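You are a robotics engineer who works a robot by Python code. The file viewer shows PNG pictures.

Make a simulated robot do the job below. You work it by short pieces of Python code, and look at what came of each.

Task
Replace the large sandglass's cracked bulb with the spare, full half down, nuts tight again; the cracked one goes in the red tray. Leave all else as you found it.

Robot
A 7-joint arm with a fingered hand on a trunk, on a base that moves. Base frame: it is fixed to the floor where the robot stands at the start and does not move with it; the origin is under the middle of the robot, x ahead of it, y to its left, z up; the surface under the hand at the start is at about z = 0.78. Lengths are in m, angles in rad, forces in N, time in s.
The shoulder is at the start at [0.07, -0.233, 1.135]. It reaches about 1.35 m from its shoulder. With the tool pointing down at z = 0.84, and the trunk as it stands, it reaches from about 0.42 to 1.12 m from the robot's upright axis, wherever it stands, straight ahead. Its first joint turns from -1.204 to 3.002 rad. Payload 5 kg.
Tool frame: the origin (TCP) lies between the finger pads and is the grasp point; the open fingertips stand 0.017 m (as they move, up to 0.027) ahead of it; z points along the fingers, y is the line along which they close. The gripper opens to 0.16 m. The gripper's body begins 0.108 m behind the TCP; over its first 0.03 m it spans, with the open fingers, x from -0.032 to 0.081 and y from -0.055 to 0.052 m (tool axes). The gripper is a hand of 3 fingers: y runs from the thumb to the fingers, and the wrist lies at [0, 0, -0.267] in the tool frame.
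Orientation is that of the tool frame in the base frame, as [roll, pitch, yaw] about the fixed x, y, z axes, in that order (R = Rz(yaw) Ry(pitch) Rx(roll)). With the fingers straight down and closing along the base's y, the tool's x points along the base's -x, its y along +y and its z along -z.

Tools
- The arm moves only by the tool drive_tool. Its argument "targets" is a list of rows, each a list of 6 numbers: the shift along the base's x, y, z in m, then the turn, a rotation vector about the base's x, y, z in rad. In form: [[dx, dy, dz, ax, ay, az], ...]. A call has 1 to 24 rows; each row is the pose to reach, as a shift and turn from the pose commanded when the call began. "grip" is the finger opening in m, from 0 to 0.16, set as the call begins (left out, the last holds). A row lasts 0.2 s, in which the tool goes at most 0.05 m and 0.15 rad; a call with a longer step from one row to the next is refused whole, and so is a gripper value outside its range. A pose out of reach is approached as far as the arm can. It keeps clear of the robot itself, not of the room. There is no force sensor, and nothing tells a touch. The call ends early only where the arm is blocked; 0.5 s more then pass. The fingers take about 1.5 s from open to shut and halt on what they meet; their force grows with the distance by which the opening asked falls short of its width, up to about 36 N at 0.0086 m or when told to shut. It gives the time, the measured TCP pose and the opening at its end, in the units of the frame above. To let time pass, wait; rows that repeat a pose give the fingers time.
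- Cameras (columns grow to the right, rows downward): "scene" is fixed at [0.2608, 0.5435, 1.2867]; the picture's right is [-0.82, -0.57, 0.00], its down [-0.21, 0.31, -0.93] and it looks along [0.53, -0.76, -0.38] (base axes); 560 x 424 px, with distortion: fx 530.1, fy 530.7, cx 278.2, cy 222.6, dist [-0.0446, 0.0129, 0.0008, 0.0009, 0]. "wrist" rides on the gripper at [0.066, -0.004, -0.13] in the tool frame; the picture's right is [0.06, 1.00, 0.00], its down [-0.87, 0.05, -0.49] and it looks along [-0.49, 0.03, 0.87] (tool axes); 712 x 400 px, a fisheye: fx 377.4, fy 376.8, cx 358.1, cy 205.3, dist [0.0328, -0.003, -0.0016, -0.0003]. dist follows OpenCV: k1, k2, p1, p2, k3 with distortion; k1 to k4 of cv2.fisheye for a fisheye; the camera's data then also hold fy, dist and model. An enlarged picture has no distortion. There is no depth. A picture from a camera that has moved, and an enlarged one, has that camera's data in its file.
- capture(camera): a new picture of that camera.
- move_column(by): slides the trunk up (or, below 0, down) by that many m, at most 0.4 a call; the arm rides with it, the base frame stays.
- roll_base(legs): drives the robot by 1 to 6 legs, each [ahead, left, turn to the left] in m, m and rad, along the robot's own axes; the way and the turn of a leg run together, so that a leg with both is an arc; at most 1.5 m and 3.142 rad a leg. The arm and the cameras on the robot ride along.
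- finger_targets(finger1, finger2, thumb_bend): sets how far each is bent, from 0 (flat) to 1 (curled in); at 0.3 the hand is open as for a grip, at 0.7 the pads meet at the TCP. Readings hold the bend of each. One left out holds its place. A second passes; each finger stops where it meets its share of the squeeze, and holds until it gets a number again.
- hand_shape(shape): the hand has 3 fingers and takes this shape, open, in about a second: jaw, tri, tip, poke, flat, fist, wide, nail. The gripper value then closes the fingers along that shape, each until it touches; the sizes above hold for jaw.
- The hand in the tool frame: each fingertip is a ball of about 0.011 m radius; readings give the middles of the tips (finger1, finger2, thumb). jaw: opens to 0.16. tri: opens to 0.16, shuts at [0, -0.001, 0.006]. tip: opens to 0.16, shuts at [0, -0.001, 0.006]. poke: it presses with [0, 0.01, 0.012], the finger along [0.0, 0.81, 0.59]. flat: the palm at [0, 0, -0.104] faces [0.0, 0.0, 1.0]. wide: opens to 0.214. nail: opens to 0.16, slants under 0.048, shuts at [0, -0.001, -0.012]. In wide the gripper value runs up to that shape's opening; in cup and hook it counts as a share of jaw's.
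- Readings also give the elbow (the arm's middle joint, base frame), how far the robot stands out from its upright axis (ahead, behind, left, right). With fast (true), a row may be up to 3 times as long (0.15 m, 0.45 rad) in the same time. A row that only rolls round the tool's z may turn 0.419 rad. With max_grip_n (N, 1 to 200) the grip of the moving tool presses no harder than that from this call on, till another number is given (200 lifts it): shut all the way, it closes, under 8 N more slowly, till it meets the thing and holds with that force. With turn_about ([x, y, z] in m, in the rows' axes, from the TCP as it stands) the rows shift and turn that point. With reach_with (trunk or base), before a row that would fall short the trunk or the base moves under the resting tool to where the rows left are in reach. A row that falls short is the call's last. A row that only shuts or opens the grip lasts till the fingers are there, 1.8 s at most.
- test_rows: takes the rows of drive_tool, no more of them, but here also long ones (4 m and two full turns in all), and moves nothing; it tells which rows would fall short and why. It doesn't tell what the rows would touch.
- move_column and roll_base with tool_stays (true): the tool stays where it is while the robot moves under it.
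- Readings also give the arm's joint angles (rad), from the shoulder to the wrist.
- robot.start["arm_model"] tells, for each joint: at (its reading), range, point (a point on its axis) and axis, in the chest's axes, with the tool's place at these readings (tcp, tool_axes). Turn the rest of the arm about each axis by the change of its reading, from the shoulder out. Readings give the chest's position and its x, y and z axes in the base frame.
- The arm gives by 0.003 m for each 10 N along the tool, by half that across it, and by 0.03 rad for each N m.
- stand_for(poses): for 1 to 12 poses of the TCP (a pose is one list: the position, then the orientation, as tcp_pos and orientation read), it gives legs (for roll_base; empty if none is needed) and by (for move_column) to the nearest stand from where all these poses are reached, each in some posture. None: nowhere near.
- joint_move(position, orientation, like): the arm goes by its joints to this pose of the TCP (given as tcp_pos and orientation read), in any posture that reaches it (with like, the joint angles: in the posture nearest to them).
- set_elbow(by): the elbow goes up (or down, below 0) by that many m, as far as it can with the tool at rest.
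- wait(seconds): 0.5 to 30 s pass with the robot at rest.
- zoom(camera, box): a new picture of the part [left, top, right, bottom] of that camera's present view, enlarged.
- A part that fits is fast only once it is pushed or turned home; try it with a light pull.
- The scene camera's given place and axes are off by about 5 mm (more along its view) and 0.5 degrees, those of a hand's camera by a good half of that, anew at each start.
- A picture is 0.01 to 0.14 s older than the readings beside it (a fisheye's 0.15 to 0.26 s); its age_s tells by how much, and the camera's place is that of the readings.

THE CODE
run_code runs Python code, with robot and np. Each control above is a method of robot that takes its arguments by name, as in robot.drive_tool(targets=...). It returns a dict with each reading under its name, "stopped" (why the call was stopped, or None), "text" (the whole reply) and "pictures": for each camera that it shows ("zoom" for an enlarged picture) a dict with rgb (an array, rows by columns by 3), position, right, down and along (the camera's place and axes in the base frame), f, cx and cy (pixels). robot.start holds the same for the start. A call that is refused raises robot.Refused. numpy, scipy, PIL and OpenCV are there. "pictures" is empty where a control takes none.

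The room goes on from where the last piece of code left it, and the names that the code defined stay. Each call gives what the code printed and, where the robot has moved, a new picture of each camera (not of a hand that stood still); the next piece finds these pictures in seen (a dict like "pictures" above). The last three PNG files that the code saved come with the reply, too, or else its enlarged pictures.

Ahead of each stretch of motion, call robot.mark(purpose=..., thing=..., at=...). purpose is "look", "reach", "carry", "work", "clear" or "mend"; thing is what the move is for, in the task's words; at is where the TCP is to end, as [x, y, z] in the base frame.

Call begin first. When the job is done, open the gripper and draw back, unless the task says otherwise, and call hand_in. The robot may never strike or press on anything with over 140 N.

Request:
begin()

```text
The code runs in /workdir/runs/start0.
time_s: 0.0
tcp_pos: [0.6687, 0.1837, 1.0862]
orientation: [3.141, 0.0, 3.141]
width: 0.16
shape: jaw
bend: [0.3, 0.3, 0.3]
fingertips: [[0.0147, 0.0898, 0.0067], [-0.0152, 0.0905, 0.007], [0.0002, -0.092, 0.0046]]
joint angles: [2.176, 0.063, -1.703, 1.6, -1.461, 0.599, 1.531]
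elbow: [0.5341, -0.231, 1.4505]
trunk travel left (down, up): [-0.525, 0.415]
robot x, y, heading: [0.0004, -0.0019, 0.002]
stands out: [0.723, 0.28, 0.287, 0.317]
chest position: [0.0055, -0.002, 1.135]
chest axes: [[1.0, 0.0, -0.0045], [0.0, 1.0, 0.0012], [0.0045, -0.0012, 1.0]]
at 0 s; pictures: scene, wrist
```

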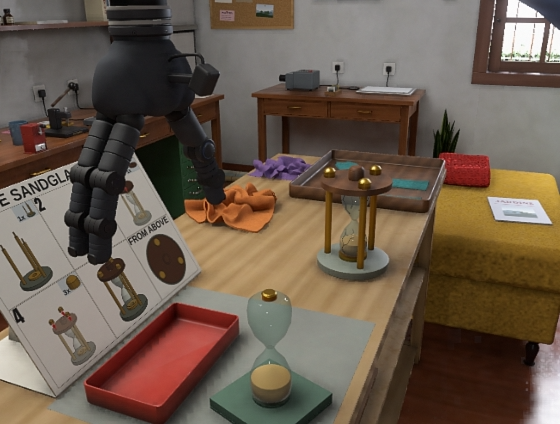

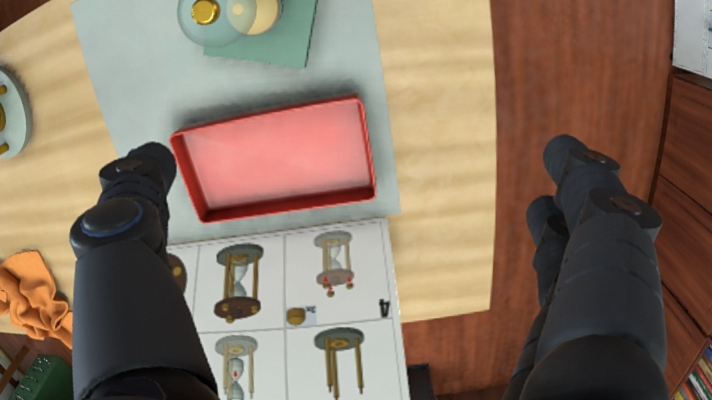

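```python
print(robot.start.keys())
for k,v in robot.start.items():
    if k not in('pictures','text'): print(k,v)
from PIL import Image
def save(p,name): Image.fromarray(p['rgb']).save(name)
a=robot.zoom(camera='scene',box=[0,150,210,400]);save(a['pictures']['zoom'],'a.png')
print({k:v for k,v in a['pictures']['zoom'].items() if k!='rgb'}, a['pictures']['zoom']['rgb'].shape)
b=robot.zoom(camera='scene',box=[295,150,415,290]);save(b['pictures']['zoom'],'b.png')
c=robot.zoom(camera='scene',box=[200,275,345,424]);save(c['pictures']['zoom'],'c.png')
```

```text
dict_keys(['stopped', 'text', 'time_s', 'tcp_pos', 'orientation', 'width', 'shape', 'bend', 'fingertips', 'joint angles', 'elbow', 'trunk travel left (down, up)', 'robot x, y, heading', 'stands out', 'chest position', 'chest axes', 'pictures', 'arm_model'])
stopped None
time_s 0.0
tcp_pos [0.6687, 0.1837, 1.0862]
orientation [3.141, 0.0, 3.141]
width 0.16
shape jaw
bend [0.3, 0.3, 0.3]
fingertips [[0.0147, 0.0898, 0.0067], [-0.0152, 0.0905, 0.007], [0.0002, -0.092, 0.0046]]
joint angles [2.176, 0.063, -1.703, 1.6, -1.461, 0.599, 1.531]
elbow [0.5341, -0.231, 1.4505]
trunk travel left (down, up) [-0.525, 0.415]
robot x, y, heading [0.0004, -0.0019, 0.002]
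stands out [0.723, 0.28, 0.287, 0.317]
chest position [0.0055, -0.002, 1.135]
chest axes [[1.0, 0.0, -0.0045], [0.0, 1.0, 0.0012], [0.0045, -0.0012, 1.0]]
arm_model {'at': [2.17677, 0.06248, -1.70414, 1.60012, -1.46067, 0.59812, 1.5303], 'range': [[-1.15192, 2.96706], [-0.40143, 2.56563], [-2.56563, 2.56563], [0.03491, 2.51327], [-1.46608, 1.46608], [-2.00713, 2.00713], [-3.00197, 3.00197]], 'point': [[0.0649, -0.1439, 0.001], [0.0649, -0.2318, 0.0011], [0.2027, -0.2422, 0.0975], [0.5289, -0.2292, 0.3197], [0.6035, 0.1897, 0.3024], [0.6571, 0.1875, 0.225], [0.6575, 0.1874, 0.17]], 'axis': [[0.0, -1.0, 0.0012], [0.5733, -0.001, -0.8193], [0.8178, -0.0617, 0.5723], [-0.5614, 0.1336, 0.8167], [0.8211, -0.0326, 0.5698], [0.0404, 0.9992, -0.0011], [0.0081, -0.0014, -1.0]], 'slides': [False, False, False, False, False, False, False], 'tcp': [0.6593, 0.1871, -0.0418], 'tool_axes': [[-1.0, -0.0001, -0.0081], [-0.0001, 1.0, -0.0014], [0.0081, -0.0014, -1.0]]}
{'position': array([0.2608, 0.5435, 1.2867]), 'right': array([-0.8224, -0.5689,  0.    ]), 'down': array([-0.2138,  0.309 , -0.9267]), 'along': array([ 0.5272, -0.7621, -0.3757]), 'f': 877.9, 'cx': 502.8, 'cy': 121.9, 'age_s': 0.091} (420, 560, 3)
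at 0 s; pictures: a.png, b.png, c.png
```

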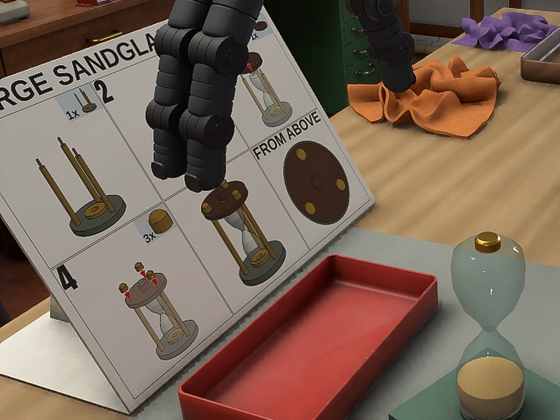

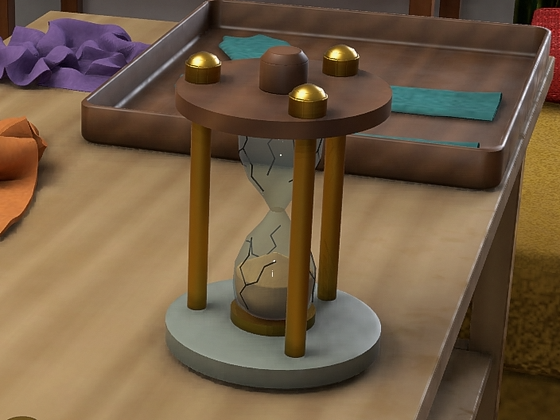

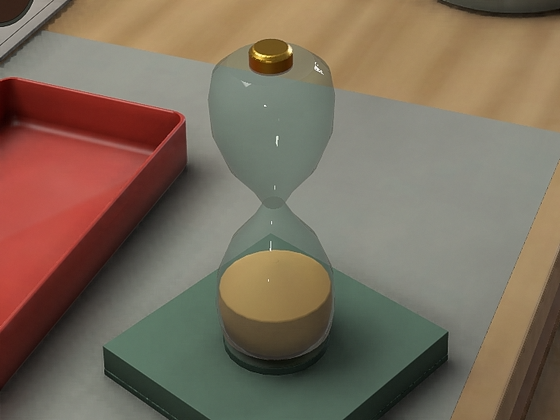

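```python
a=robot.zoom(camera='wrist',box=[160,210,420,400]);save(a['pictures']['zoom'],'a.png')
b=robot.zoom(camera='scene',box=[0,255,110,375]);save(b['pictures']['zoom'],'b.png')
c=robot.zoom(camera='scene',box=[90,160,210,330]);save(c['pictures']['zoom'],'c.png')
for k,p in robot.start['pictures'].items(): print(k,{k:v for k,v in p.items() if k!='rgb'})
```

```text
scene {'position': array([0.2608, 0.5435, 1.2867]), 'right': array([-0.8224, -0.5689,  0.    ]), 'down': array([-0.2138,  0.309 , -0.9267]), 'along': array([ 0.5272, -0.7621, -0.3757]), 'f': 530.1, 'cx': 278.2, 'cy': 222.6, 'fy': 530.7, 'dist': array([-0.0446,  0.0129,  0.0008,  0.0009,  0.    ]), 'model': 'radial', 'age_s': 0.091}
wrist {'position': array([0.603 , 0.1805, 1.2163]), 'right': array([-6.18e-02,  9.98e-01,  4.00e-04]), 'down': array([0.8691, 0.0536, 0.4918]), 'along': array([ 0.4909,  0.0308, -0.8707]), 'f': 377.4, 'cx': 358.1, 'cy': 205.3, 'fy': 376.8, 'dist': array([ 0.0328, -0.003 , -0.0016, -0.0003]), 'model': 'fisheye', 'age_s': 0.194}
at 0 s; pictures: a.png, b.png, c.png
```

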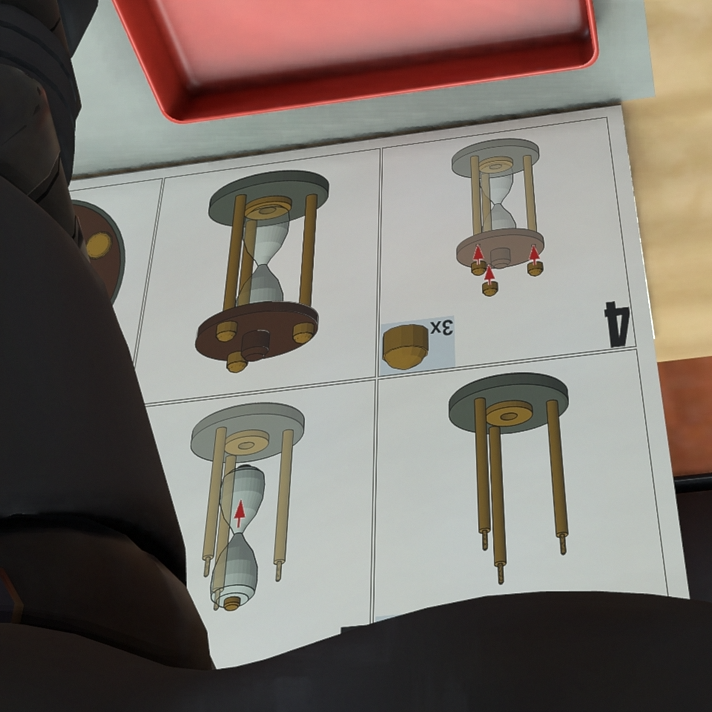

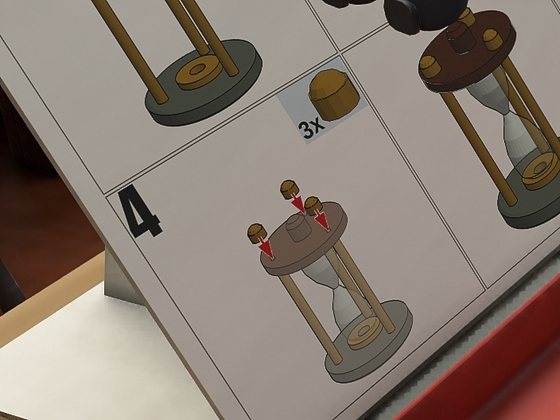

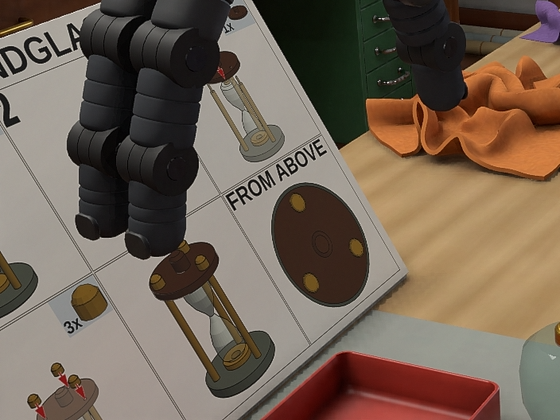

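```python
import cv2
from scipy.spatial.transform import Rotation as Rot
np.set_printoptions(precision=4,suppress=True)
def ray(p,u,v):
    m=p.get('model')
    K=np.array([[p['f'],0,p['cx']],[0,p.get('fy',p['f']),p['cy']],[0,0,1]])
    pt=np.array([[[u,v]]],float)
    if m=='fisheye': x,y=cv2.fisheye.undistortPoints(pt,K,np.array(p['dist']))[0,0]
    elif m=='radial': x,y=cv2.undistortPoints(pt,K,np.array(p['dist']))[0,0]
    else: x,y=(u-p['cx'])/p['f'],(v-p['cy'])/p['f']
    d=x*np.array(p['right'])+y*np.array(p['down'])+np.array(p['along'])
    return np.array(p['position']),d/np.linalg.norm(d)
def onz(p,u,v,z):
    o,d=ray(p,u,v); return o+d*(z-o[2])/d[2]
def proj(p,X):
    X=np.atleast_2d(X)-np.array(p['position'])
    c=np.stack([X@p['right'],X@p['down'],X@p['along']],1)
    m=p.get('model')
    K=np.array([[p['f'],0,p['cx']],[0,p.get('fy',p['f']),p['cy']],[0,0,1]])
    if m=='fisheye': return cv2.fisheye.projectPoints(c[:,None,:],np.zeros(3),np.zeros(3),K,np.array(p['dist']))[0][:,0]
    if m=='radial': return cv2.projectPoints(c,np.zeros(3),np.zeros(3),K,np.array(p['dist']))[0][:,0]
    return c[:,:2]/c[:,2:]*p['f']+[p['cx'],p['cy']]
def tri(*obs):
    A=np.zeros((3,3));b=np.zeros(3);R=[]
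    for p,u,v in obs:
        o,d=ray(p,u,v);M=np.eye(3)-np.outer(d,d);A+=M;b+=M@o;R.append((M,o))
    X=np.linalg.solve(A,b)
    return X,[np.linalg.norm(M@(X-o)) for M,o in R]
S0=robot.start['pictures']['scene'];W0=robot.start['pictures']['wrist']
zs=robot.zoom(camera='scene',box=[295,150,415,290])['pictures']['zoom']
zc=robot.zoom(camera='scene',box=[200,275,345,424])['pictures']['zoom']
zw=robot.zoom(camera='wrist',box=[160,0,330,100])['pictures']['zoom'];save(zw,'a.png')
zw2=robot.zoom(camera='wrist',box=[0,50,120,170])['pictures']['zoom'];save(zw2,'b.png')
print('spare top',tri((S0,269.5,293),(W0,205,11)))
for n,a,b in [('tray1',(175,303),(172,134)),('tray2',(239,317),(205,221)),]:
    print(n,onz(S0,*a,0.8),onz(W0,*b,0.8))
for uv in [(172,134),(205,221),(376,197),(361,96)]: print(onz(W0,*uv,0.81))
for uv in [(175,303),(239,317),(158,408),(83,385)]: print(onz(S0,*uv,0.81))
print('glass base', onz(zs,273,326,0.795))
```

```text
spare top (array([0.602 , 0.0737, 0.9556]), [np.float64(0.0025283082794876426), np.float64(0.0025283082794876027)])
tray1 [ 0.8784 -0.0258  0.8   ] [ 0.7504 -0.0413  0.8   ]
tray2 [ 0.7559 -0.0549  0.8   ] [ 0.8753 -0.0122  0.8   ]
[ 0.7469 -0.036   0.81  ]
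[ 0.8687 -0.0076  0.81  ]
[0.8191 0.216  0.81  ]
[0.6956 0.1896 0.81  ]
[ 0.8657 -0.0141  0.81  ]
[ 0.7457 -0.0426  0.81  ]
[0.6956 0.1879 0.81  ]
[0.8133 0.2159 0.81  ]
glass base [ 0.7053 -0.3768  0.795 ]
at 0 s; pictures: a.png, b.png
```

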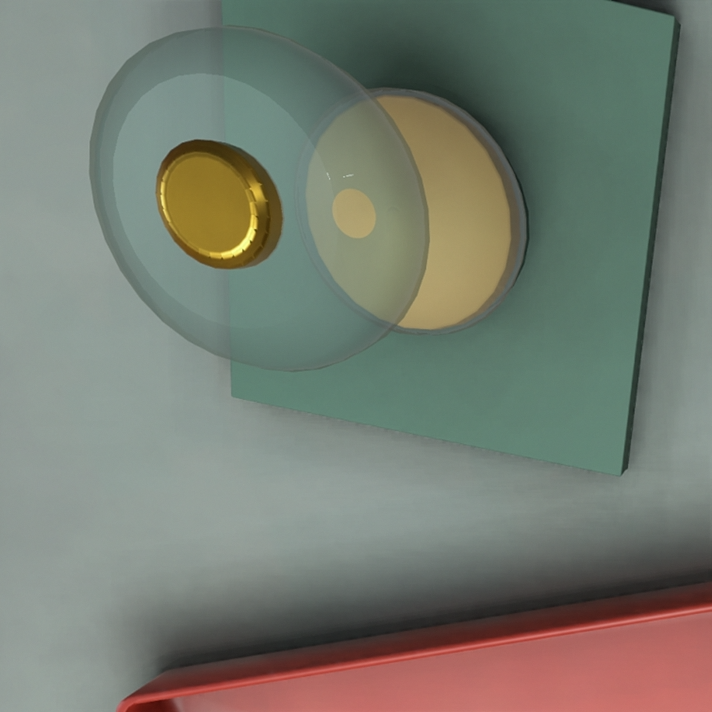

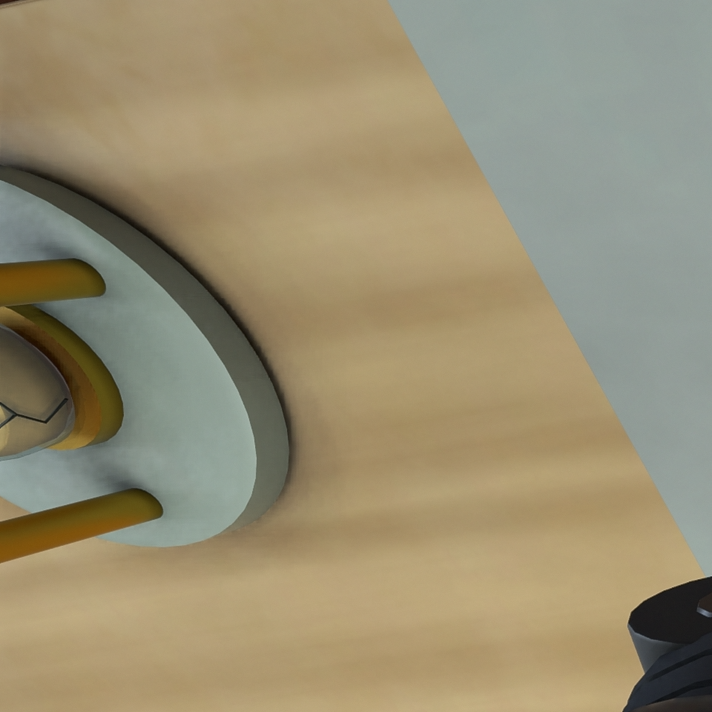

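```python
print(tri((zs,295.5,352),(zw2,90,277)))
print(tri((zs,197,305),(zw2,148,503)))
for z in (0.795,0.80):
  P=[onz(zs,*uv,z) for uv in [(197,305),(295.5,352),(327,296)]]
  print(z,P,[np.linalg.norm(P[i]-P[i-1]) for i in range(3)],np.mean(P,0))
for z in (0.96,0.97,0.98,0.99):
  P=[onz(zs,*uv,z) for uv in [(203,77),(308,111),(340,70)]]
  print(z,P,[np.linalg.norm(P[i]-P[i-1]) for i in range(3)],np.mean(P,0))
z3=robot.zoom(camera='scene',box=[315,155,400,210])['pictures']['zoom'];save(z3,'a.png')
z4=robot.zoom(camera='scene',box=[310,225,400,290])['pictures']['zoom'];save(z4,'b.png')
z5=robot.zoom(camera='scene',box=[225,355,315,424])['pictures']['zoom'];save(z5,'c.png')
print(zs['f'],z3['f'],z4['f'])
```

```text
(array([ 0.6728, -0.3416,  0.7963]), [np.float64(0.0030420216423366142), np.float64(0.0030420216423365882)])
(array([ 0.7665, -0.3719,  0.7951]), [np.float64(0.0025852391442227557), np.float64(0.002585239144223013)])
0.795 [array([ 0.7667, -0.3765,  0.795 ]), array([ 0.674 , -0.3492,  0.795 ]), array([ 0.6958, -0.4444,  0.795 ])] [np.float64(0.09815789309810227), np.float64(0.09663868907757363), np.float64(0.09764877596485147)] [ 0.7122 -0.3901  0.795 ]
0.8 [array([ 0.7616, -0.3672,  0.8   ]), array([ 0.6698, -0.3402,  0.8   ]), array([ 0.6914, -0.4344,  0.8   ])] [np.float64(0.09715974490715151), np.float64(0.09565598937168009), np.float64(0.0966558048852821)] [ 0.7076 -0.3806  0.8   ]
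0.96 [array([ 0.7802, -0.3969,  0.96  ]), array([ 0.6858, -0.3696,  0.96  ]), array([ 0.7084, -0.4672,  0.96  ])] [np.float64(0.10041675843040322), np.float64(0.0982646304003727), np.float64(0.10010205757452885)] [ 0.7248 -0.4112  0.96  ]
0.97 [array([ 0.7643, -0.3681,  0.97  ]), array([ 0.6727, -0.3417,  0.97  ]), array([ 0.6947, -0.4362,  0.97  ])] [np.float64(0.09734308966914217), np.float64(0.09525683638750553), np.float64(0.09703802153000707)] [ 0.7106 -0.382   0.97  ]
0.98 [array([ 0.7484, -0.3393,  0.98  ]), array([ 0.6597, -0.3137,  0.98  ]), array([ 0.681 , -0.4053,  0.98  ])] [np.float64(0.0942694209078808), np.float64(0.09224904237463809), np.float64(0.09397398548548526)] [ 0.6964 -0.3528  0.98  ]
0.99 [array([ 0.7325, -0.3105,  0.99  ]), array([ 0.6467, -0.2858,  0.99  ]), array([ 0.6673, -0.3743,  0.99  ])] [np.float64(0.0911957521466196), np.float64(0.08924124836177091), np.float64(0.09090994944096342)] [ 0.6822 -0.3236  0.99  ]
1587.3 3479.7 3290.1
at 0 s; pictures: a.png, b.png, c.png
```

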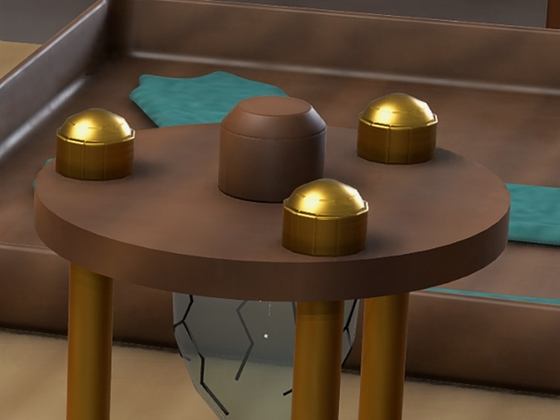

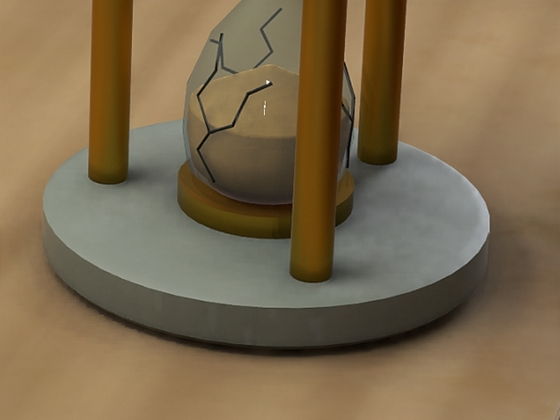

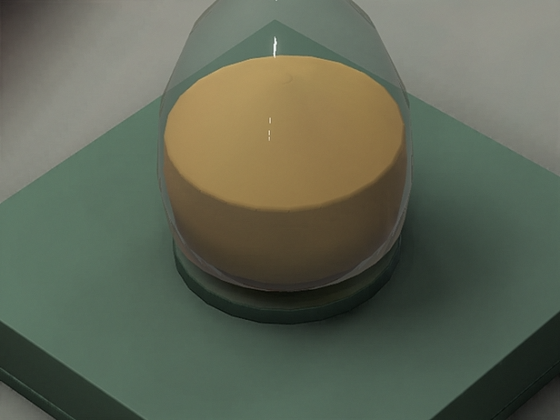

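```python
zf=robot.zoom(camera='scene',box=[50,100,240,275])['pictures']['zoom'];save(zf,'a.png')
zf2=robot.zoom(camera='scene',box=[50,195,135,275])['pictures']['zoom'];save(zf2,'b.png')
zf3=robot.zoom(camera='scene',box=[165,135,245,215])['pictures']['zoom'];save(zf3,'c.png')
cur=np.array(robot.start['tcp_pos'])
for yaw in (0,-1.0,-1.57,1.0,1.57,2.5,-2.5):
    d=np.array([0.672,-0.345,1.03])-cur
    r=robot.test_rows(targets=[[*d,0,0,yaw]])
    print(yaw,r['text'])
print(r.keys())
```

```text
0 every row is in reach
fingertips at the last pose, as now bent (base frame): [[0.656, -0.253, 1.024], [0.686, -0.253, 1.024], [0.671, -0.435, 1.026]]
-1.0 every row is in reach
fingertips at the last pose, as now bent (base frame): [[0.739, -0.282, 1.024], [0.755, -0.307, 1.024], [0.594, -0.393, 1.026]]
-1.57 every row is in reach
fingertips at the last pose, as now bent (base frame): [[0.761, -0.328, 1.024], [0.761, -0.358, 1.024], [0.579, -0.343, 1.026]]
1.0 every row is in reach
fingertips at the last pose, as now bent (base frame): [[0.587, -0.307, 1.024], [0.604, -0.282, 1.024], [0.749, -0.393, 1.026]]
1.57 every row is in reach
fingertips at the last pose, as now bent (base frame): [[0.581, -0.358, 1.024], [0.581, -0.328, 1.024], [0.763, -0.343, 1.026]]
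2.5 every row is in reach
fingertips at the last pose, as now bent (base frame): [[0.629, -0.424, 1.024], [0.605, -0.406, 1.024], [0.726, -0.27, 1.026]]
-2.5 would fall short: row 1 (row 1: joint 5, 7 at its end (1 is at the shoulder); short by 0.154 m and 0.733 rad; another posture of the arm reaches the last pose; with reach_with the robot looks for a place from which the rows are in reach)
fingertips at the last pose, as now bent (base frame): [[0.737, -0.406, 1.024], [0.713, -0.424, 1.024], [0.616, -0.27, 1.026]]
dict_keys(['stopped', 'text', 'would fall short', 'fingertips at the last pose, as now bent (base frame)', 'pictures'])
at 0 s; pictures: scene, wrist, a.png, b.png, c.png
```

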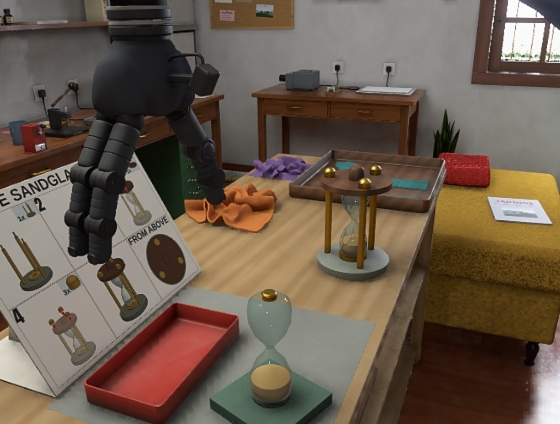

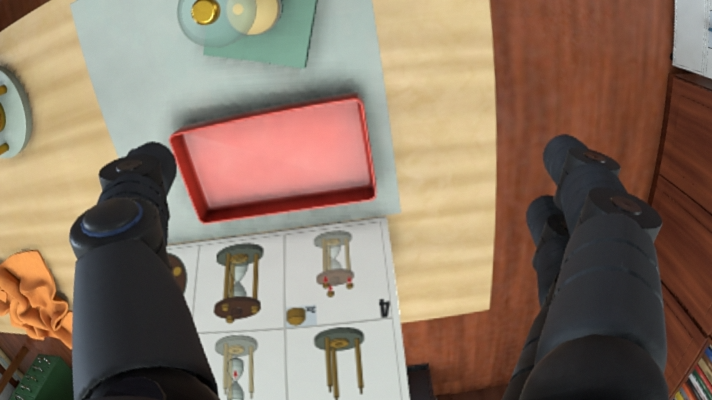

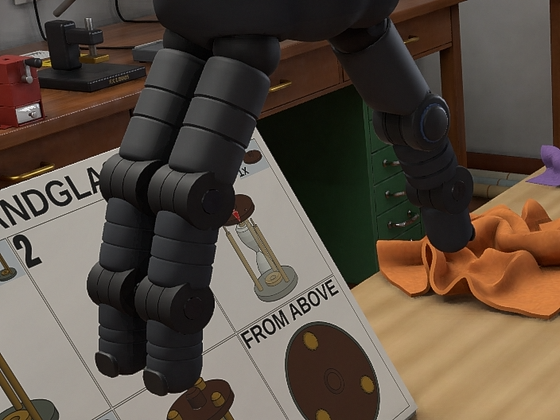

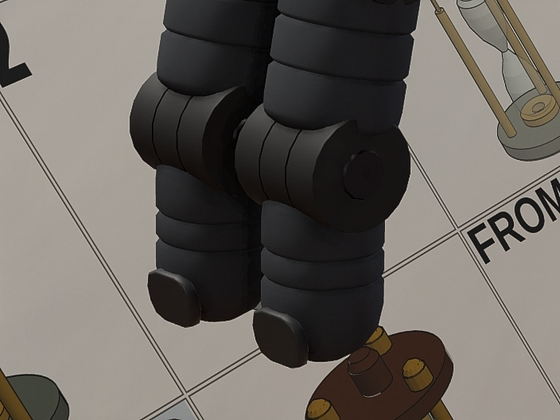

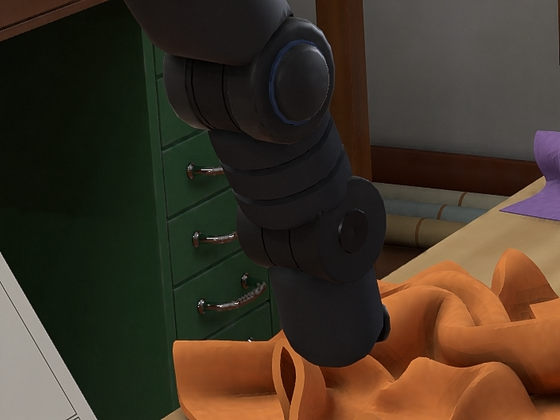

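```python
for n,uv in dict(cloth1=(186,213),cloth2=(255,232),cloth3=(277,205),btray1=(290,197),btray2=(432,212),edge1=(352,424),edge2=(420,260),mat1=(372,322),mat2=(197,287),board1=(202,272),board2=(57,396)).items(): print(n,onz(S0,*uv,0.78))
R0=Rot.from_euler('xyz',[np.pi,0,np.pi])
def Rpsi(psi): return Rot.from_rotvec([0,0,psi])*R0
class St: pass
st=St(); st.p=np.array(robot.start['tcp_pos'],float); st.R=Rot.from_euler('xyz',robot.start['orientation']); st.psi=0.0; st.last=robot.start
LOG=[]
def show(r):
    R=Rot.from_euler('xyz',r['orientation'])
    print('t',r['time_s'],'tcp',r['tcp_pos'],'err mm',np.round((np.array(r['tcp_pos'])-st.p)*1000,1),'rot err',np.round((R*st.R.inv()).as_rotvec(),3),'psi',round(st.psi,3),'w',r['width'],'stop',r['stopped'])
    print('   j',r['joint angles'],'tips',r['fingertips'])
def send(poses,**kw):
    # poses: list of (pos,Rot) absolute
    out=None
    for i in range(0,len(poses),24):
        ch=poses[i:i+24]
        rows=[[*map(float,p-st.p),*map(float,(R*st.R.inv()).as_rotvec())] for p,R in ch]
        out=robot.drive_tool(targets=rows,**kw); kw.pop('grip',None)
        st.p=np.array(ch[-1][0],float); st.R=ch[-1][1]; st.last=out; LOG.append(out)
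        if out['stopped']: print('STOPPED',out['text']); break
    return out
def path(wps,vs=0.045,ws=0.135,ease=True,start=None):
    # wps: list of (pos,psi); polyline resampled evenly, eased at ends
    P=[np.r_[st.p,st.psi] if start is None else np.r_[start[0],start[1]]]+[np.r_[p,a] for p,a in wps]
    P=np.array(P); c=np.maximum(np.linalg.norm(np.diff(P[:,:3],axis=0),axis=1)/vs,np.abs(np.diff(P[:,3]))/ws)+1e-9
    s=np.r_[0,np.cumsum(c)]; T=s[-1]
    n=int(np.ceil(T))
    if ease and T>2:
        n=int(np.ceil(T+1)); w=np.ones(n); w[0]=w[-1]=0.5
    else: w=np.ones(max(n,1))
    t=np.cumsum(w)/w.sum()*T
    return [(np.array([np.interp(x,s,P[:,k]) for k in range(3)]),np.interp(x,s,P[:,3])) for x in t]
def go(seq,quiet=False,**kw):
    r=send([(np.array(p,float),Rpsi(a)) for p,a in seq],**kw); st.psi=seq[-1][1]
    if not quiet: show(r)
    return r
def snap(cam='wrist'): return robot.capture(camera=cam)['pictures'][cam]
def zoom(cam,box,name=None):
    p=robot.zoom(camera=cam,box=[int(round(b)) for b in box])['pictures']['zoom']
    if name: save(p,name)
    return p
def zat(cam,X,half,name=None):
    p=snap(cam); u,v=proj(p,X)[0]; H,W=p['rgb'].shape[:2]
    hv=half if cam=='wrist' else half*0.75
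    u=np.clip(u,half,W-half); v=np.clip(v,hv,H-hv)
    return zoom(cam,[u-half,v-hv,u+half,v+hv],name)
robot.mark(purpose='reach',thing='first nut',at=[0.673,-0.345,0.99])
r=go(path([([0.685,-0.33,1.06],-0.3)]),grip=0.04)
V1=snap(); R1=st.last
z1=zat('wrist',[0.71,-0.385,0.97],100,'a.png')
zsf=zat('scene',[0.685,-0.33,1.06],60,'b.png')
```

```text
cloth1 [ 1.2129 -0.4004  0.78  ]
cloth2 [ 0.9837 -0.4021  0.78  ]
cloth3 [ 1.0483 -0.5891  0.78  ]
btray1 [ 1.0556 -0.6654  0.78  ]
btray2 [ 0.6754 -0.7817  0.78  ]
edge1 [0.4904 0.0407 0.78  ]
edge2 [ 0.5957 -0.4821  0.78  ]
mat1 [ 0.5754 -0.1986  0.78  ]
mat2 [ 0.9119 -0.1177  0.78  ]
board1 [ 0.9469 -0.1708  0.78  ]
board2 [0.8583 0.2318 0.78  ]
t 3.7 tcp [0.6827, -0.3289, 1.0597] err mm [-2.3  1.1 -0.3] rot err [-0.002  0.003 -0.002] psi -0.3 w 0.04 stop None
   j [2.531, 0.744, -2.323, 1.941, -1.325, 0.597, 1.307] tips [[0.0156, 0.0311, 0.0057], [-0.0145, 0.0308, 0.006], [0.0003, -0.0321, 0.0044]]
at 4 s; pictures: scene, wrist, a.png, b.png
```

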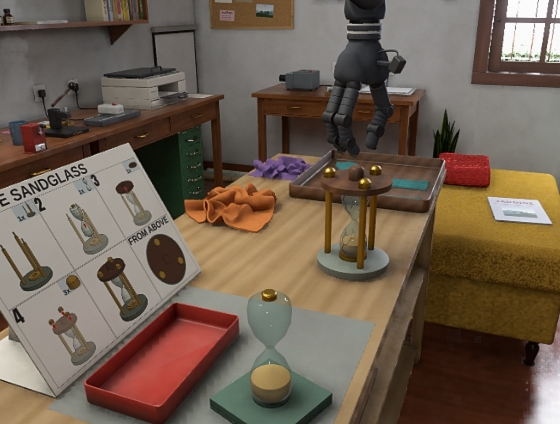

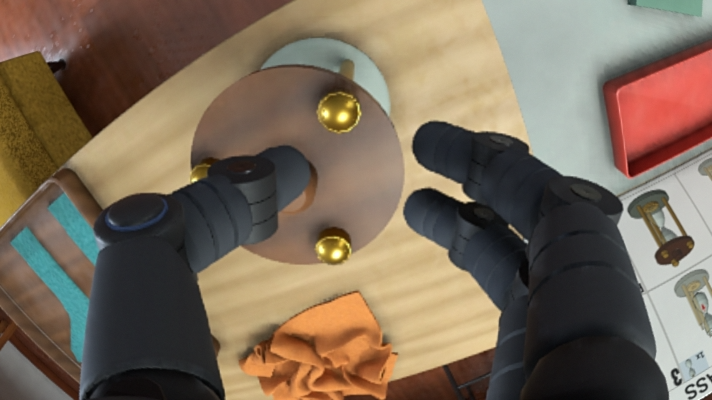

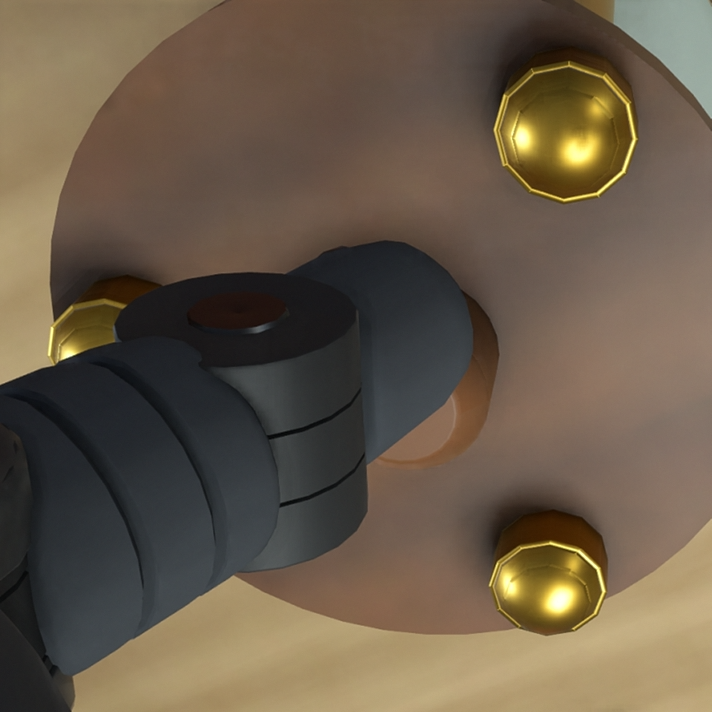

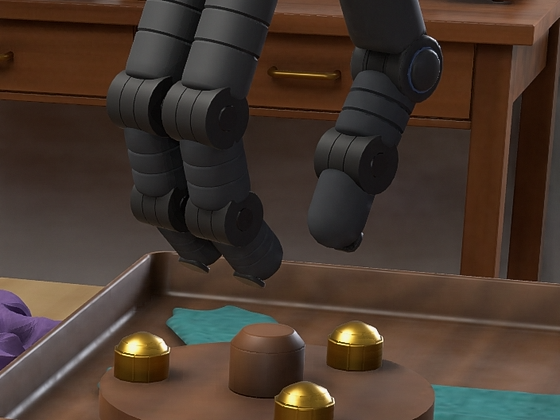

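```python
from PIL import ImageDraw
def TR(r): return np.array(r['tcp_pos']),Rot.from_euler('xyz',r['orientation'])
def tipsW(r):
    p,R=TR(r); return p+R.apply(np.array(r['fingertips']))
def overlay(p,name,pts=(),circles=(),spheres=(),col=(255,0,0),lines=()):
    im=Image.fromarray(p['rgb']).copy(); d=ImageDraw.Draw(im)
    for X in pts:
        u,v=proj(p,X)[0]; d.line([u-4,v,u+4,v],fill=col); d.line([u,v-4,u,v+4],fill=col)
    t=np.linspace(0,2*np.pi,73)
    for C,rr in circles:
        Q=proj(p,np.array(C)+rr*np.c_[np.cos(t),np.sin(t),0*t]); 
        for q in Q: d.point(tuple(q),fill=(0,255,0)); d.ellipse([q[0]-.7,q[1]-.7,q[0]+.7,q[1]+.7],fill=(0,255,0))
    for C,rr in spheres:
        a=np.array(C)-p['position']; L=np.linalg.norm(a); a/=L; e1=np.cross(a,[0.3,0.5,0.1]); e1/=np.linalg.norm(e1); e2=np.cross(a,e1)
        Q=proj(p,np.array(C)+rr/np.sqrt(1-(rr/L)**2)*(np.outer(np.cos(t),e1)+np.outer(np.sin(t),e2)))
        for q in Q: d.ellipse([q[0]-.7,q[1]-.7,q[0]+.7,q[1]+.7],fill=(0,255,255))
    for L in lines:
        d.line([tuple(q) for q in proj(p,np.array(L))],fill=col)
    im.save(name)
T=tipsW(R1)
zt1=zoom('wrist',[390,110,530,250]); overlay(zt1,'a.png',T,spheres=[(t,0.011) for t in T])
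zt2=zoom('wrist',[200,120,320,240]); overlay(zt2,'b.png',T,spheres=[(t,0.011) for t in T])
zt3=zoom('scene',[315,95,405,162]); overlay(zt3,'c.png',T,spheres=[(t,0.011) for t in T])
print(tri((z1,566,131),(z3,326,204)),tri((z1,548,587),(z3,95,138)))
print({k:v for k,v in z1.items() if k!='rgb'})
```

```text
(array([ 0.6704, -0.3358,  0.9826]), [np.float64(7.765182009085714e-05), np.float64(7.765182009080937e-05)]) (array([ 0.7632, -0.3649,  0.9797]), [np.float64(0.00026111343699954196), np.float64(0.0002611134369997101)])
{'position': array([ 0.6189, -0.3119,  1.1889]), 'right': array([ 0.2352,  0.9719, -0.003 ]), 'down': array([ 0.8483, -0.2039,  0.4886]), 'along': array([ 0.4742, -0.1174, -0.8725]), 'f': 1220.3, 'cx': 627.9, 'cy': 438.7, 'age_s': 0.193}
at 4 s; pictures: a.png, b.png, c.png
```

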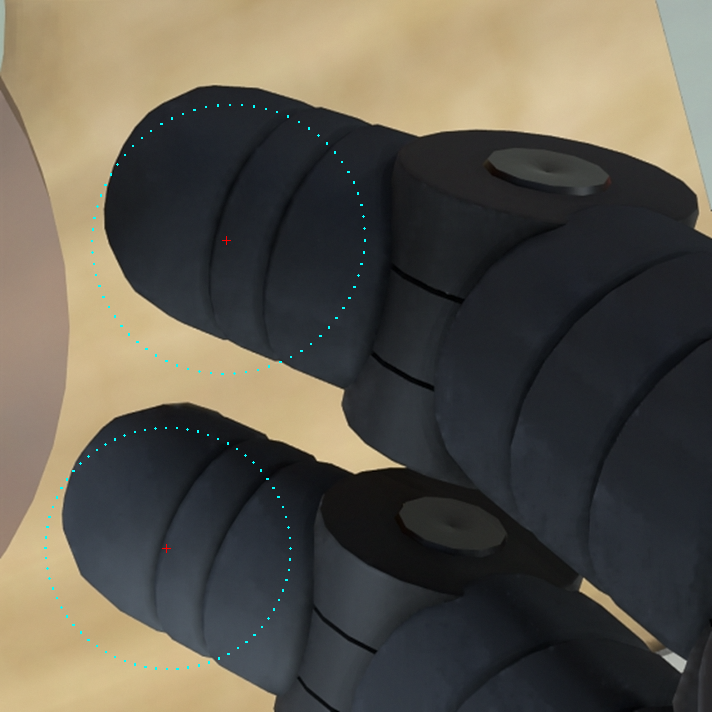

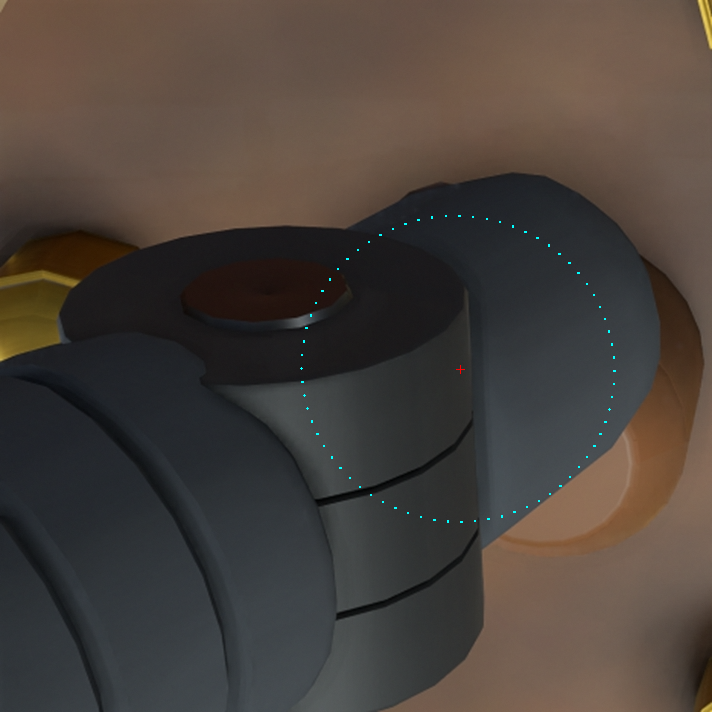

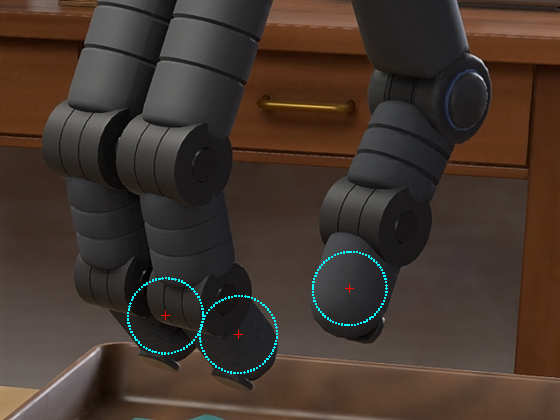

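```python
p1,Rr1=TR(R1)
for n,o in dict(th_d=((zt2,267,292),(zt3,406,228)),f1_d=((zt1,548,168),(zt3,228,298)),th_m=((V1,133,211),(zt3,467,102)),f1_m=((V1,596,190),(zt3,205,162))).items():
    X,e=tri(*o); print(n,Rr1.inv().apply(X-p1),np.round(e,4))
print(onz(z3,397,120,0.981),onz(z3,273,105,0.995))
z1a=zat('wrist',[0.6704,-0.3358,0.9826],35); z1b=zat('wrist',[0.7632,-0.3649,0.981],35)
robot.mark(purpose='reach',thing='first nut',at=[0.673,-0.337,0.988])
r=go(path([([0.675,-0.338,1.025],-1.40)]))
V2=snap(); R2=st.last
z2=zat('wrist',[0.70,-0.37,0.97],130,'a.png')
zs2=zoom('scene',[315,130,405,200],'b.png')
```

```text
th_d [ 0.0147 -0.0391 -0.0156] [0. 0.]
f1_d [ 0.0284  0.0492 -0.0101] [0.0001 0.0001]
th_m [ 0.0165 -0.0606 -0.0508] [0.0002 0.0002]
f1_m [ 0.0305  0.0629 -0.0503] [0.0003 0.0003]
[ 0.6928 -0.4314  0.981 ] [ 0.7108 -0.3803  0.995 ]
t 6.1 tcp [0.6743, -0.3365, 1.0266] err mm [-0.7  1.5  1.6] rot err [0.003 0.006 0.003] psi -1.4 w 0.04 stop None
   j [2.463, 0.805, -2.264, 1.979, -1.356, 0.532, 2.416] tips [[0.0156, 0.0311, 0.0057], [-0.0145, 0.0308, 0.006], [0.0003, -0.0321, 0.0044]]
at 6 s; pictures: scene, wrist, a.png, b.png
```

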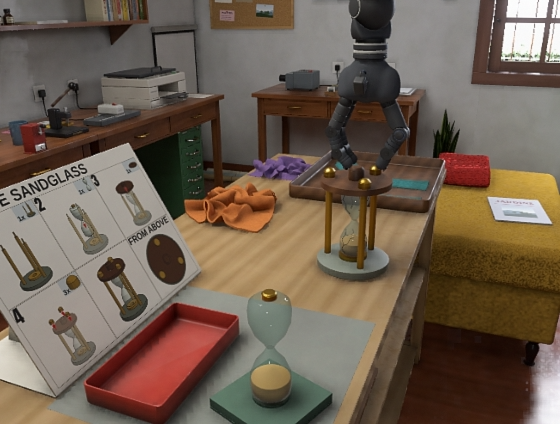

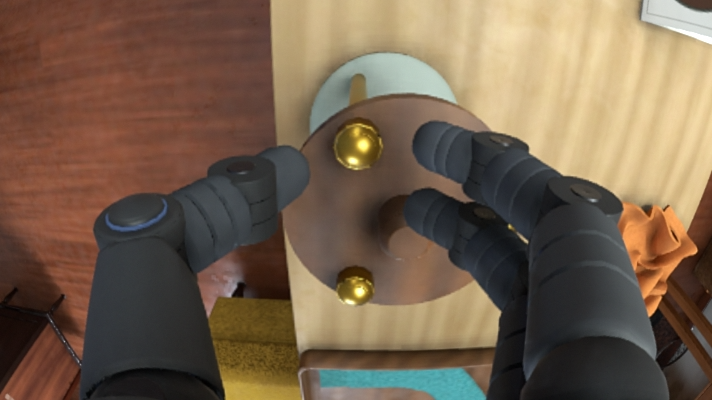

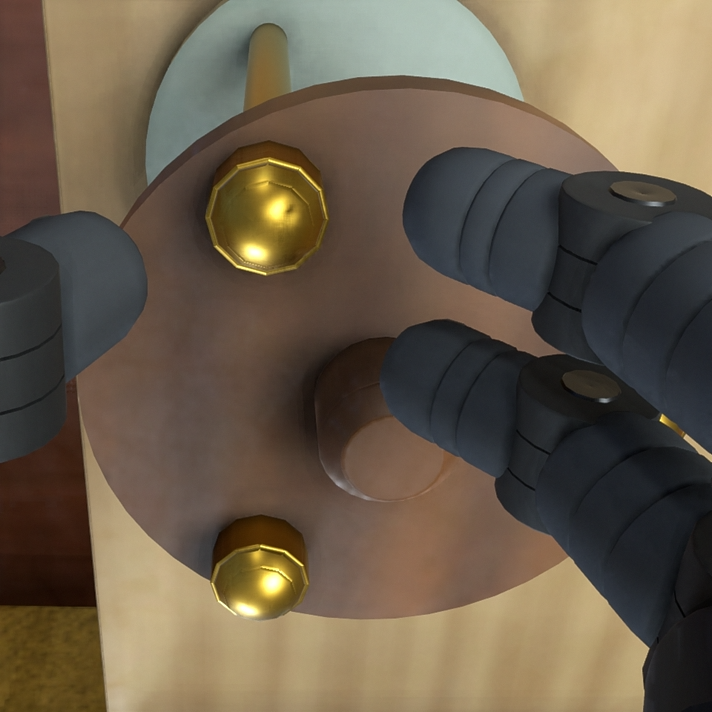

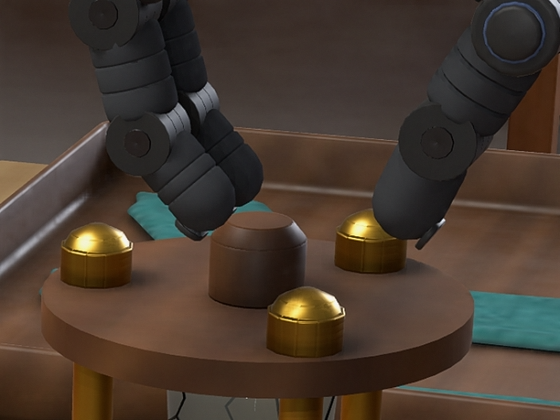

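```python
from scipy.optimize import least_squares
def isscene(p): return np.linalg.norm(np.array(p['position'])-S0['position'])<1e-3
CAL={'w':np.zeros(6),'s':np.zeros(6)}
def fix(p,cal=None,extra=None):
    cal=cal or CAL
    c=cal['s' if isscene(p) else 'w']
    if extra is not None: c=c+extra
    M=np.c_[p['right'],p['down'],p['along']]; U,_,Vt=np.linalg.svd(M); M=U@Vt
    M2=M@Rot.from_rotvec(c[3:]).as_matrix()
    q=dict(p); q['position']=np.array(p['position'])+M@c[:3]; q['right'],q['down'],q['along']=M2.T
    return q
OBS=[] # (pic,u,v,name or known xyz,sigma m)
def ob(p,u,v,X,s=0.0003): OBS.append((p,u,v,X,s))
T1=tipsW(R1);T2=tipsW(R2)
ob(z1,566,131,'A');ob(z1,548,587,'B');ob(z2,266.5,216,'A');ob(z2,260,581,'C')
ob(z3,326,205,'A',.0005);ob(z3,95,135,'B',.0005);ob(z3,397.5,120,'C',.0005)
ob(z3,273,106,'K',.0005);ob(z2,394,458,'K',.0006)
ob(zt1,231,213,T1[0],.0006);ob(zt1,175,516,T1[1],.0006);ob(zt2,508,324,T1[2],.0006)
ob(zs2,203,199,T2[1],.0007);ob(zs2,236,176,T2[0],.0007);ob(zs2,407,206,T2[2],.0007)
ob(zt3,243,348,T1[0],.0007);ob(zt3,350,303,T1[2],.0007)
ob(zw,206,203,'S',.0005);ob(zc,271,47,'S',.0005)
ob(zs,295.5,352,'fA',.001);ob(zw2,90,277,'fA',.001);ob(z2,268,41,'fA',.001);ob(zs,197,305,'fB',.001);ob(zw2,148,503,'fB',.001)
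print(proj(zs2,T2))
PT={}
def BA(verbose=True):
    names=sorted({o[3] for o in OBS if isinstance(o[3],str)})
    x0=np.r_[CAL['w'],CAL['s'],np.concatenate([PT[n] if n in PT else tri(*[(o[0],o[1],o[2]) for o in OBS if isinstance(o[3],str) and o[3]==n])[0] for n in names])]
    def res(x,raw=False):
        cal={'w':x[:6],'s':x[6:12]}; P={n:x[12+3*i:15+3*i] for i,n in enumerate(names)}; out=[]
        for p,u,v,X,s in OBS:
            q=fix(p,cal); X=P[X] if isinstance(X,str) else X
            o,d=ray(q,u,v); e=(X-o)-d*((X-o)@d); out.append(e if raw else e/s)
        if raw: return out
        return np.r_[np.concatenate(out),x[:3]/.003,x[3:6]/.005,x[6:9]/.005,x[9:12]/.009]
    s=least_squares(res,x0,x_scale=0.001)
    CAL['w']=s.x[:6];CAL['s']=s.x[6:12]
    for i,n in enumerate(names): PT[n]=s.x[12+3*i:15+3*i]
    if verbose:
        print(CAL); 
        for n in names: print(n,PT[n])
        print([ (o[3] if isinstance(o[3],str) else 'tip',round(np.linalg.norm(e)*1000,1)) for o,e in zip(OBS,res(s.x,True))])
BA()
print([np.linalg.norm(PT[a]-PT[b]) for a,b in ('AB','BC','CA')],(PT['A']+PT['B']+PT['C'])/3)
```

```text
[[193.3233 191.0366]
 [223.3837 169.388 ]
 [405.5616 196.9528]]
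{'w': array([-0.0005,  0.0029, -0.0034, -0.002 , -0.0071,  0.0028]), 's': array([-0.0082,  0.0029,  0.0028,  0.0062,  0.0075, -0.0008])}
A [ 0.6723 -0.3384  0.9846]
B [ 0.7651 -0.3679  0.9831]
C [ 0.6933 -0.4329  0.9846]
K [ 0.711  -0.38    0.9983]
S [0.6047 0.0714 0.9582]
fA [ 0.6714 -0.3391  0.8044]
fB [ 0.7668 -0.3761  0.7996]
[('A', np.float64(0.6)), ('B', np.float64(0.0)), ('A', np.float64(0.5)), ('C', np.float64(0.2)), ('A', np.float64(0.6)), ('B', np.float64(0.1)), ('C', np.float64(0.6)), ('K', np.float64(0.4)), ('K', np.float64(0.6)), ('tip', np.float64(0.6)), ('tip', np.float64(0.5)), ('tip', np.float64(1.2)), ('tip', np.float64(9.5)), ('tip', np.float64(14.3)), ('tip', np.float64(0.8)), ('tip', np.float64(1.0)), ('tip', np.float64(1.4)), ('S', np.float64(0.3)), ('S', np.float64(0.3)), ('fA', np.float64(1.2)), ('fA', np.float64(1.2)), ('fA', np.float64(0.4)), ('fB', np.float64(0.4)), ('fB', np.float64(0.4))]
[np.float64(0.097358071531032), np.float64(0.09686629918156026), np.float64(0.09679719055321785)] [ 0.7102 -0.3797  0.9841]
at 6 s; pictures: none, as the robot has not moved
```

```python
OBS[12]=(zs2,203,199,T2[0],.0007);OBS[13]=(zs2,236,176,T2[1],.0007)
BA()
Kc=(PT['A']+PT['B']+PT['C'])/3
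print([np.linalg.norm(PT[a]-PT[b]) for a,b in ('AB','BC','CA')],Kc)
zr=Kc[2]
def C(n,z): return np.r_[(PT[n] if isinstance(n,str) else n)[:2],z]
zp=zr-0.0125
circ=[(C(n,z),0.0125) for n in 'ABC' for z in (zr,zp)]+[(C(Kc,zp),0.0165),(C(Kc,zp+0.020),0.0165),(C(Kc,zp+0.027),0.011),(C(Kc,zp),0.073),(C(Kc,zp-0.012),0.073)]
overlay(fix(z3),'a.png',circles=circ); overlay(fix(z2),'b.png',circles=circ,spheres=[(t,0.011) for t in T2])
p2,Rr2=TR(R2)
for n,o in dict(th_d=((fix(zt2),267,292),(fix(zt3),406,228)),f1_d=((fix(zt1),548,168),(fix(zt3),228,298)),th_m=((fix(V1),133,211),(fix(zt3),467,102)),f1_m=((fix(V1),596,190),(fix(zt3),205,162))).items():
    X,e=tri(*o); print(n,Rr1.inv().apply(X-p1),np.round(e,4))
```

```text
{'w': array([-0.0012,  0.0029, -0.0037, -0.0015, -0.0033,  0.0026]), 's': array([-0.0045, -0.002 , -0.0058,  0.0003,  0.0025,  0.    ])}
A [ 0.6724 -0.3384  0.9842]
B [ 0.7658 -0.3677  0.9822]
C [ 0.6939 -0.4338  0.9835]
K [ 0.7115 -0.3804  0.9976]
S [0.6045 0.0715 0.9581]
fA [ 0.6721 -0.3393  0.8019]
fB [ 0.7682 -0.3765  0.7967]
[('A', np.float64(0.6)), ('B', np.float64(0.1)), ('A', np.float64(0.5)), ('C', np.float64(0.3)), ('A', np.float64(0.6)), ('B', np.float64(0.3)), ('C', np.float64(0.7)), ('K', np.float64(0.5)), ('K', np.float64(0.7)), ('tip', np.float64(0.5)), ('tip', np.float64(0.4)), ('tip', np.float64(1.2)), ('tip', np.float64(1.8)), ('tip', np.float64(3.0)), ('tip', np.float64(0.5)), ('tip', np.float64(0.7)), ('tip', np.float64(1.3)), ('S', np.float64(0.1)), ('S', np.float64(0.1)), ('fA', np.float64(1.4)), ('fA', np.float64(1.4)), ('fA', np.float64(0.5)), ('fB', np.float64(0.2)), ('fB', np.float64(0.2))]
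[np.float64(0.09795786237825874), np.float64(0.09768990292439184), np.float64(0.09784237962915626)] [ 0.7107 -0.38    0.9833]
th_d [ 0.0124 -0.041  -0.0183] [0.0005 0.0005]
f1_d [ 0.0263  0.0488 -0.0128] [0.0004 0.0004]
th_m [ 0.0141 -0.063  -0.0538] [0.0008 0.0008]
f1_m [ 0.0284  0.0629 -0.0533] [0.0004 0.0004]
at 6 s; pictures: a.png, b.png
```

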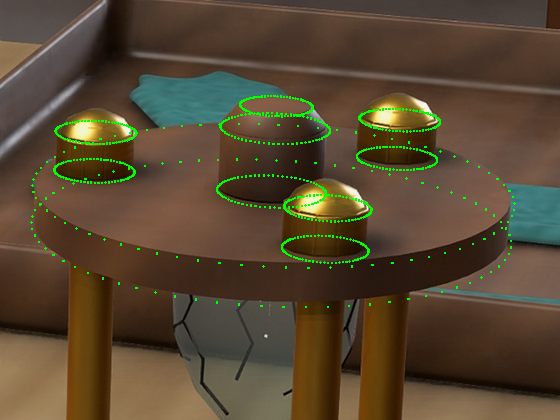

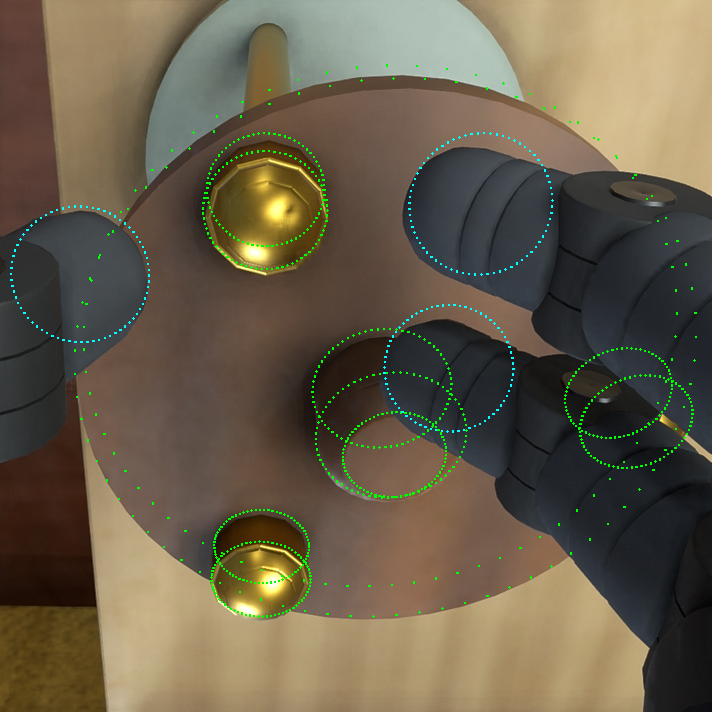

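```python
c=robot.capture(camera='wrist'); print(c.keys()); print(c['text'])
def camM(p):
    M=np.c_[p['right'],p['down'],p['along']]; U,_,Vt=np.linalg.svd(M); return U@Vt
p0,Rr0=TR(robot.start)
Mt=Rr0.as_matrix().T@camM(W0); ct=Rr0.inv().apply(W0['position']-p0); print(Mt,ct)
def toolpose(p):
    R=Rot.from_matrix(camM(p)@Mt.T); return np.array(p['position'])-R.apply(ct),R
for n,p in dict(V1=V1,z1=z1,zt1=zt1,zt2=zt2,V2=V2,z2=z2,now=c['pictures']['wrist'],seen=seen['wrist']).items():
    P,R=toolpose(p); print(n,P,R.as_euler('xyz'),p['age_s'])
print(R1['tcp_pos'],R1['orientation'],R2['tcp_pos'],R2['orientation'])
```

```text
dict_keys(['stopped', 'text', 'taken', 'pictures'])
taken
[[ 0.0624 -0.869  -0.4908]
 [ 0.9981  0.0544  0.0305]
 [ 0.0002 -0.4918  0.8707]] [ 0.0657 -0.0032 -0.1301]
V1 [ 0.682  -0.3285  1.0586] [-3.1386 -0.0035  2.8417] 0.193
z1 [ 0.682  -0.3285  1.0586] [-3.1386 -0.0035  2.8417] 0.193
zt1 [ 0.682  -0.3285  1.0586] [-3.1386 -0.0035  2.8417] 0.193
zt2 [ 0.682  -0.3285  1.0586] [-3.1386 -0.0035  2.8417] 0.193
V2 [ 0.6732 -0.3367  1.0275] [-3.1358 -0.0023  1.7453] 0.191
z2 [ 0.6732 -0.3367  1.0275] [-3.1358 -0.0023  1.7453] 0.191
now [ 0.6732 -0.3367  1.0275] [-3.1358 -0.0023  1.7453] 0.191
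seen [ 0.6732 -0.3367  1.0275] [-3.1358 -0.0023  1.7453] 0.191
[0.6827, -0.3289, 1.0597] [-3.139, -0.002, 2.84] [0.6743, -0.3365, 1.0266] [-3.136, -0.004, 1.745]
at 6 s; pictures: none, as the robot has not moved
```

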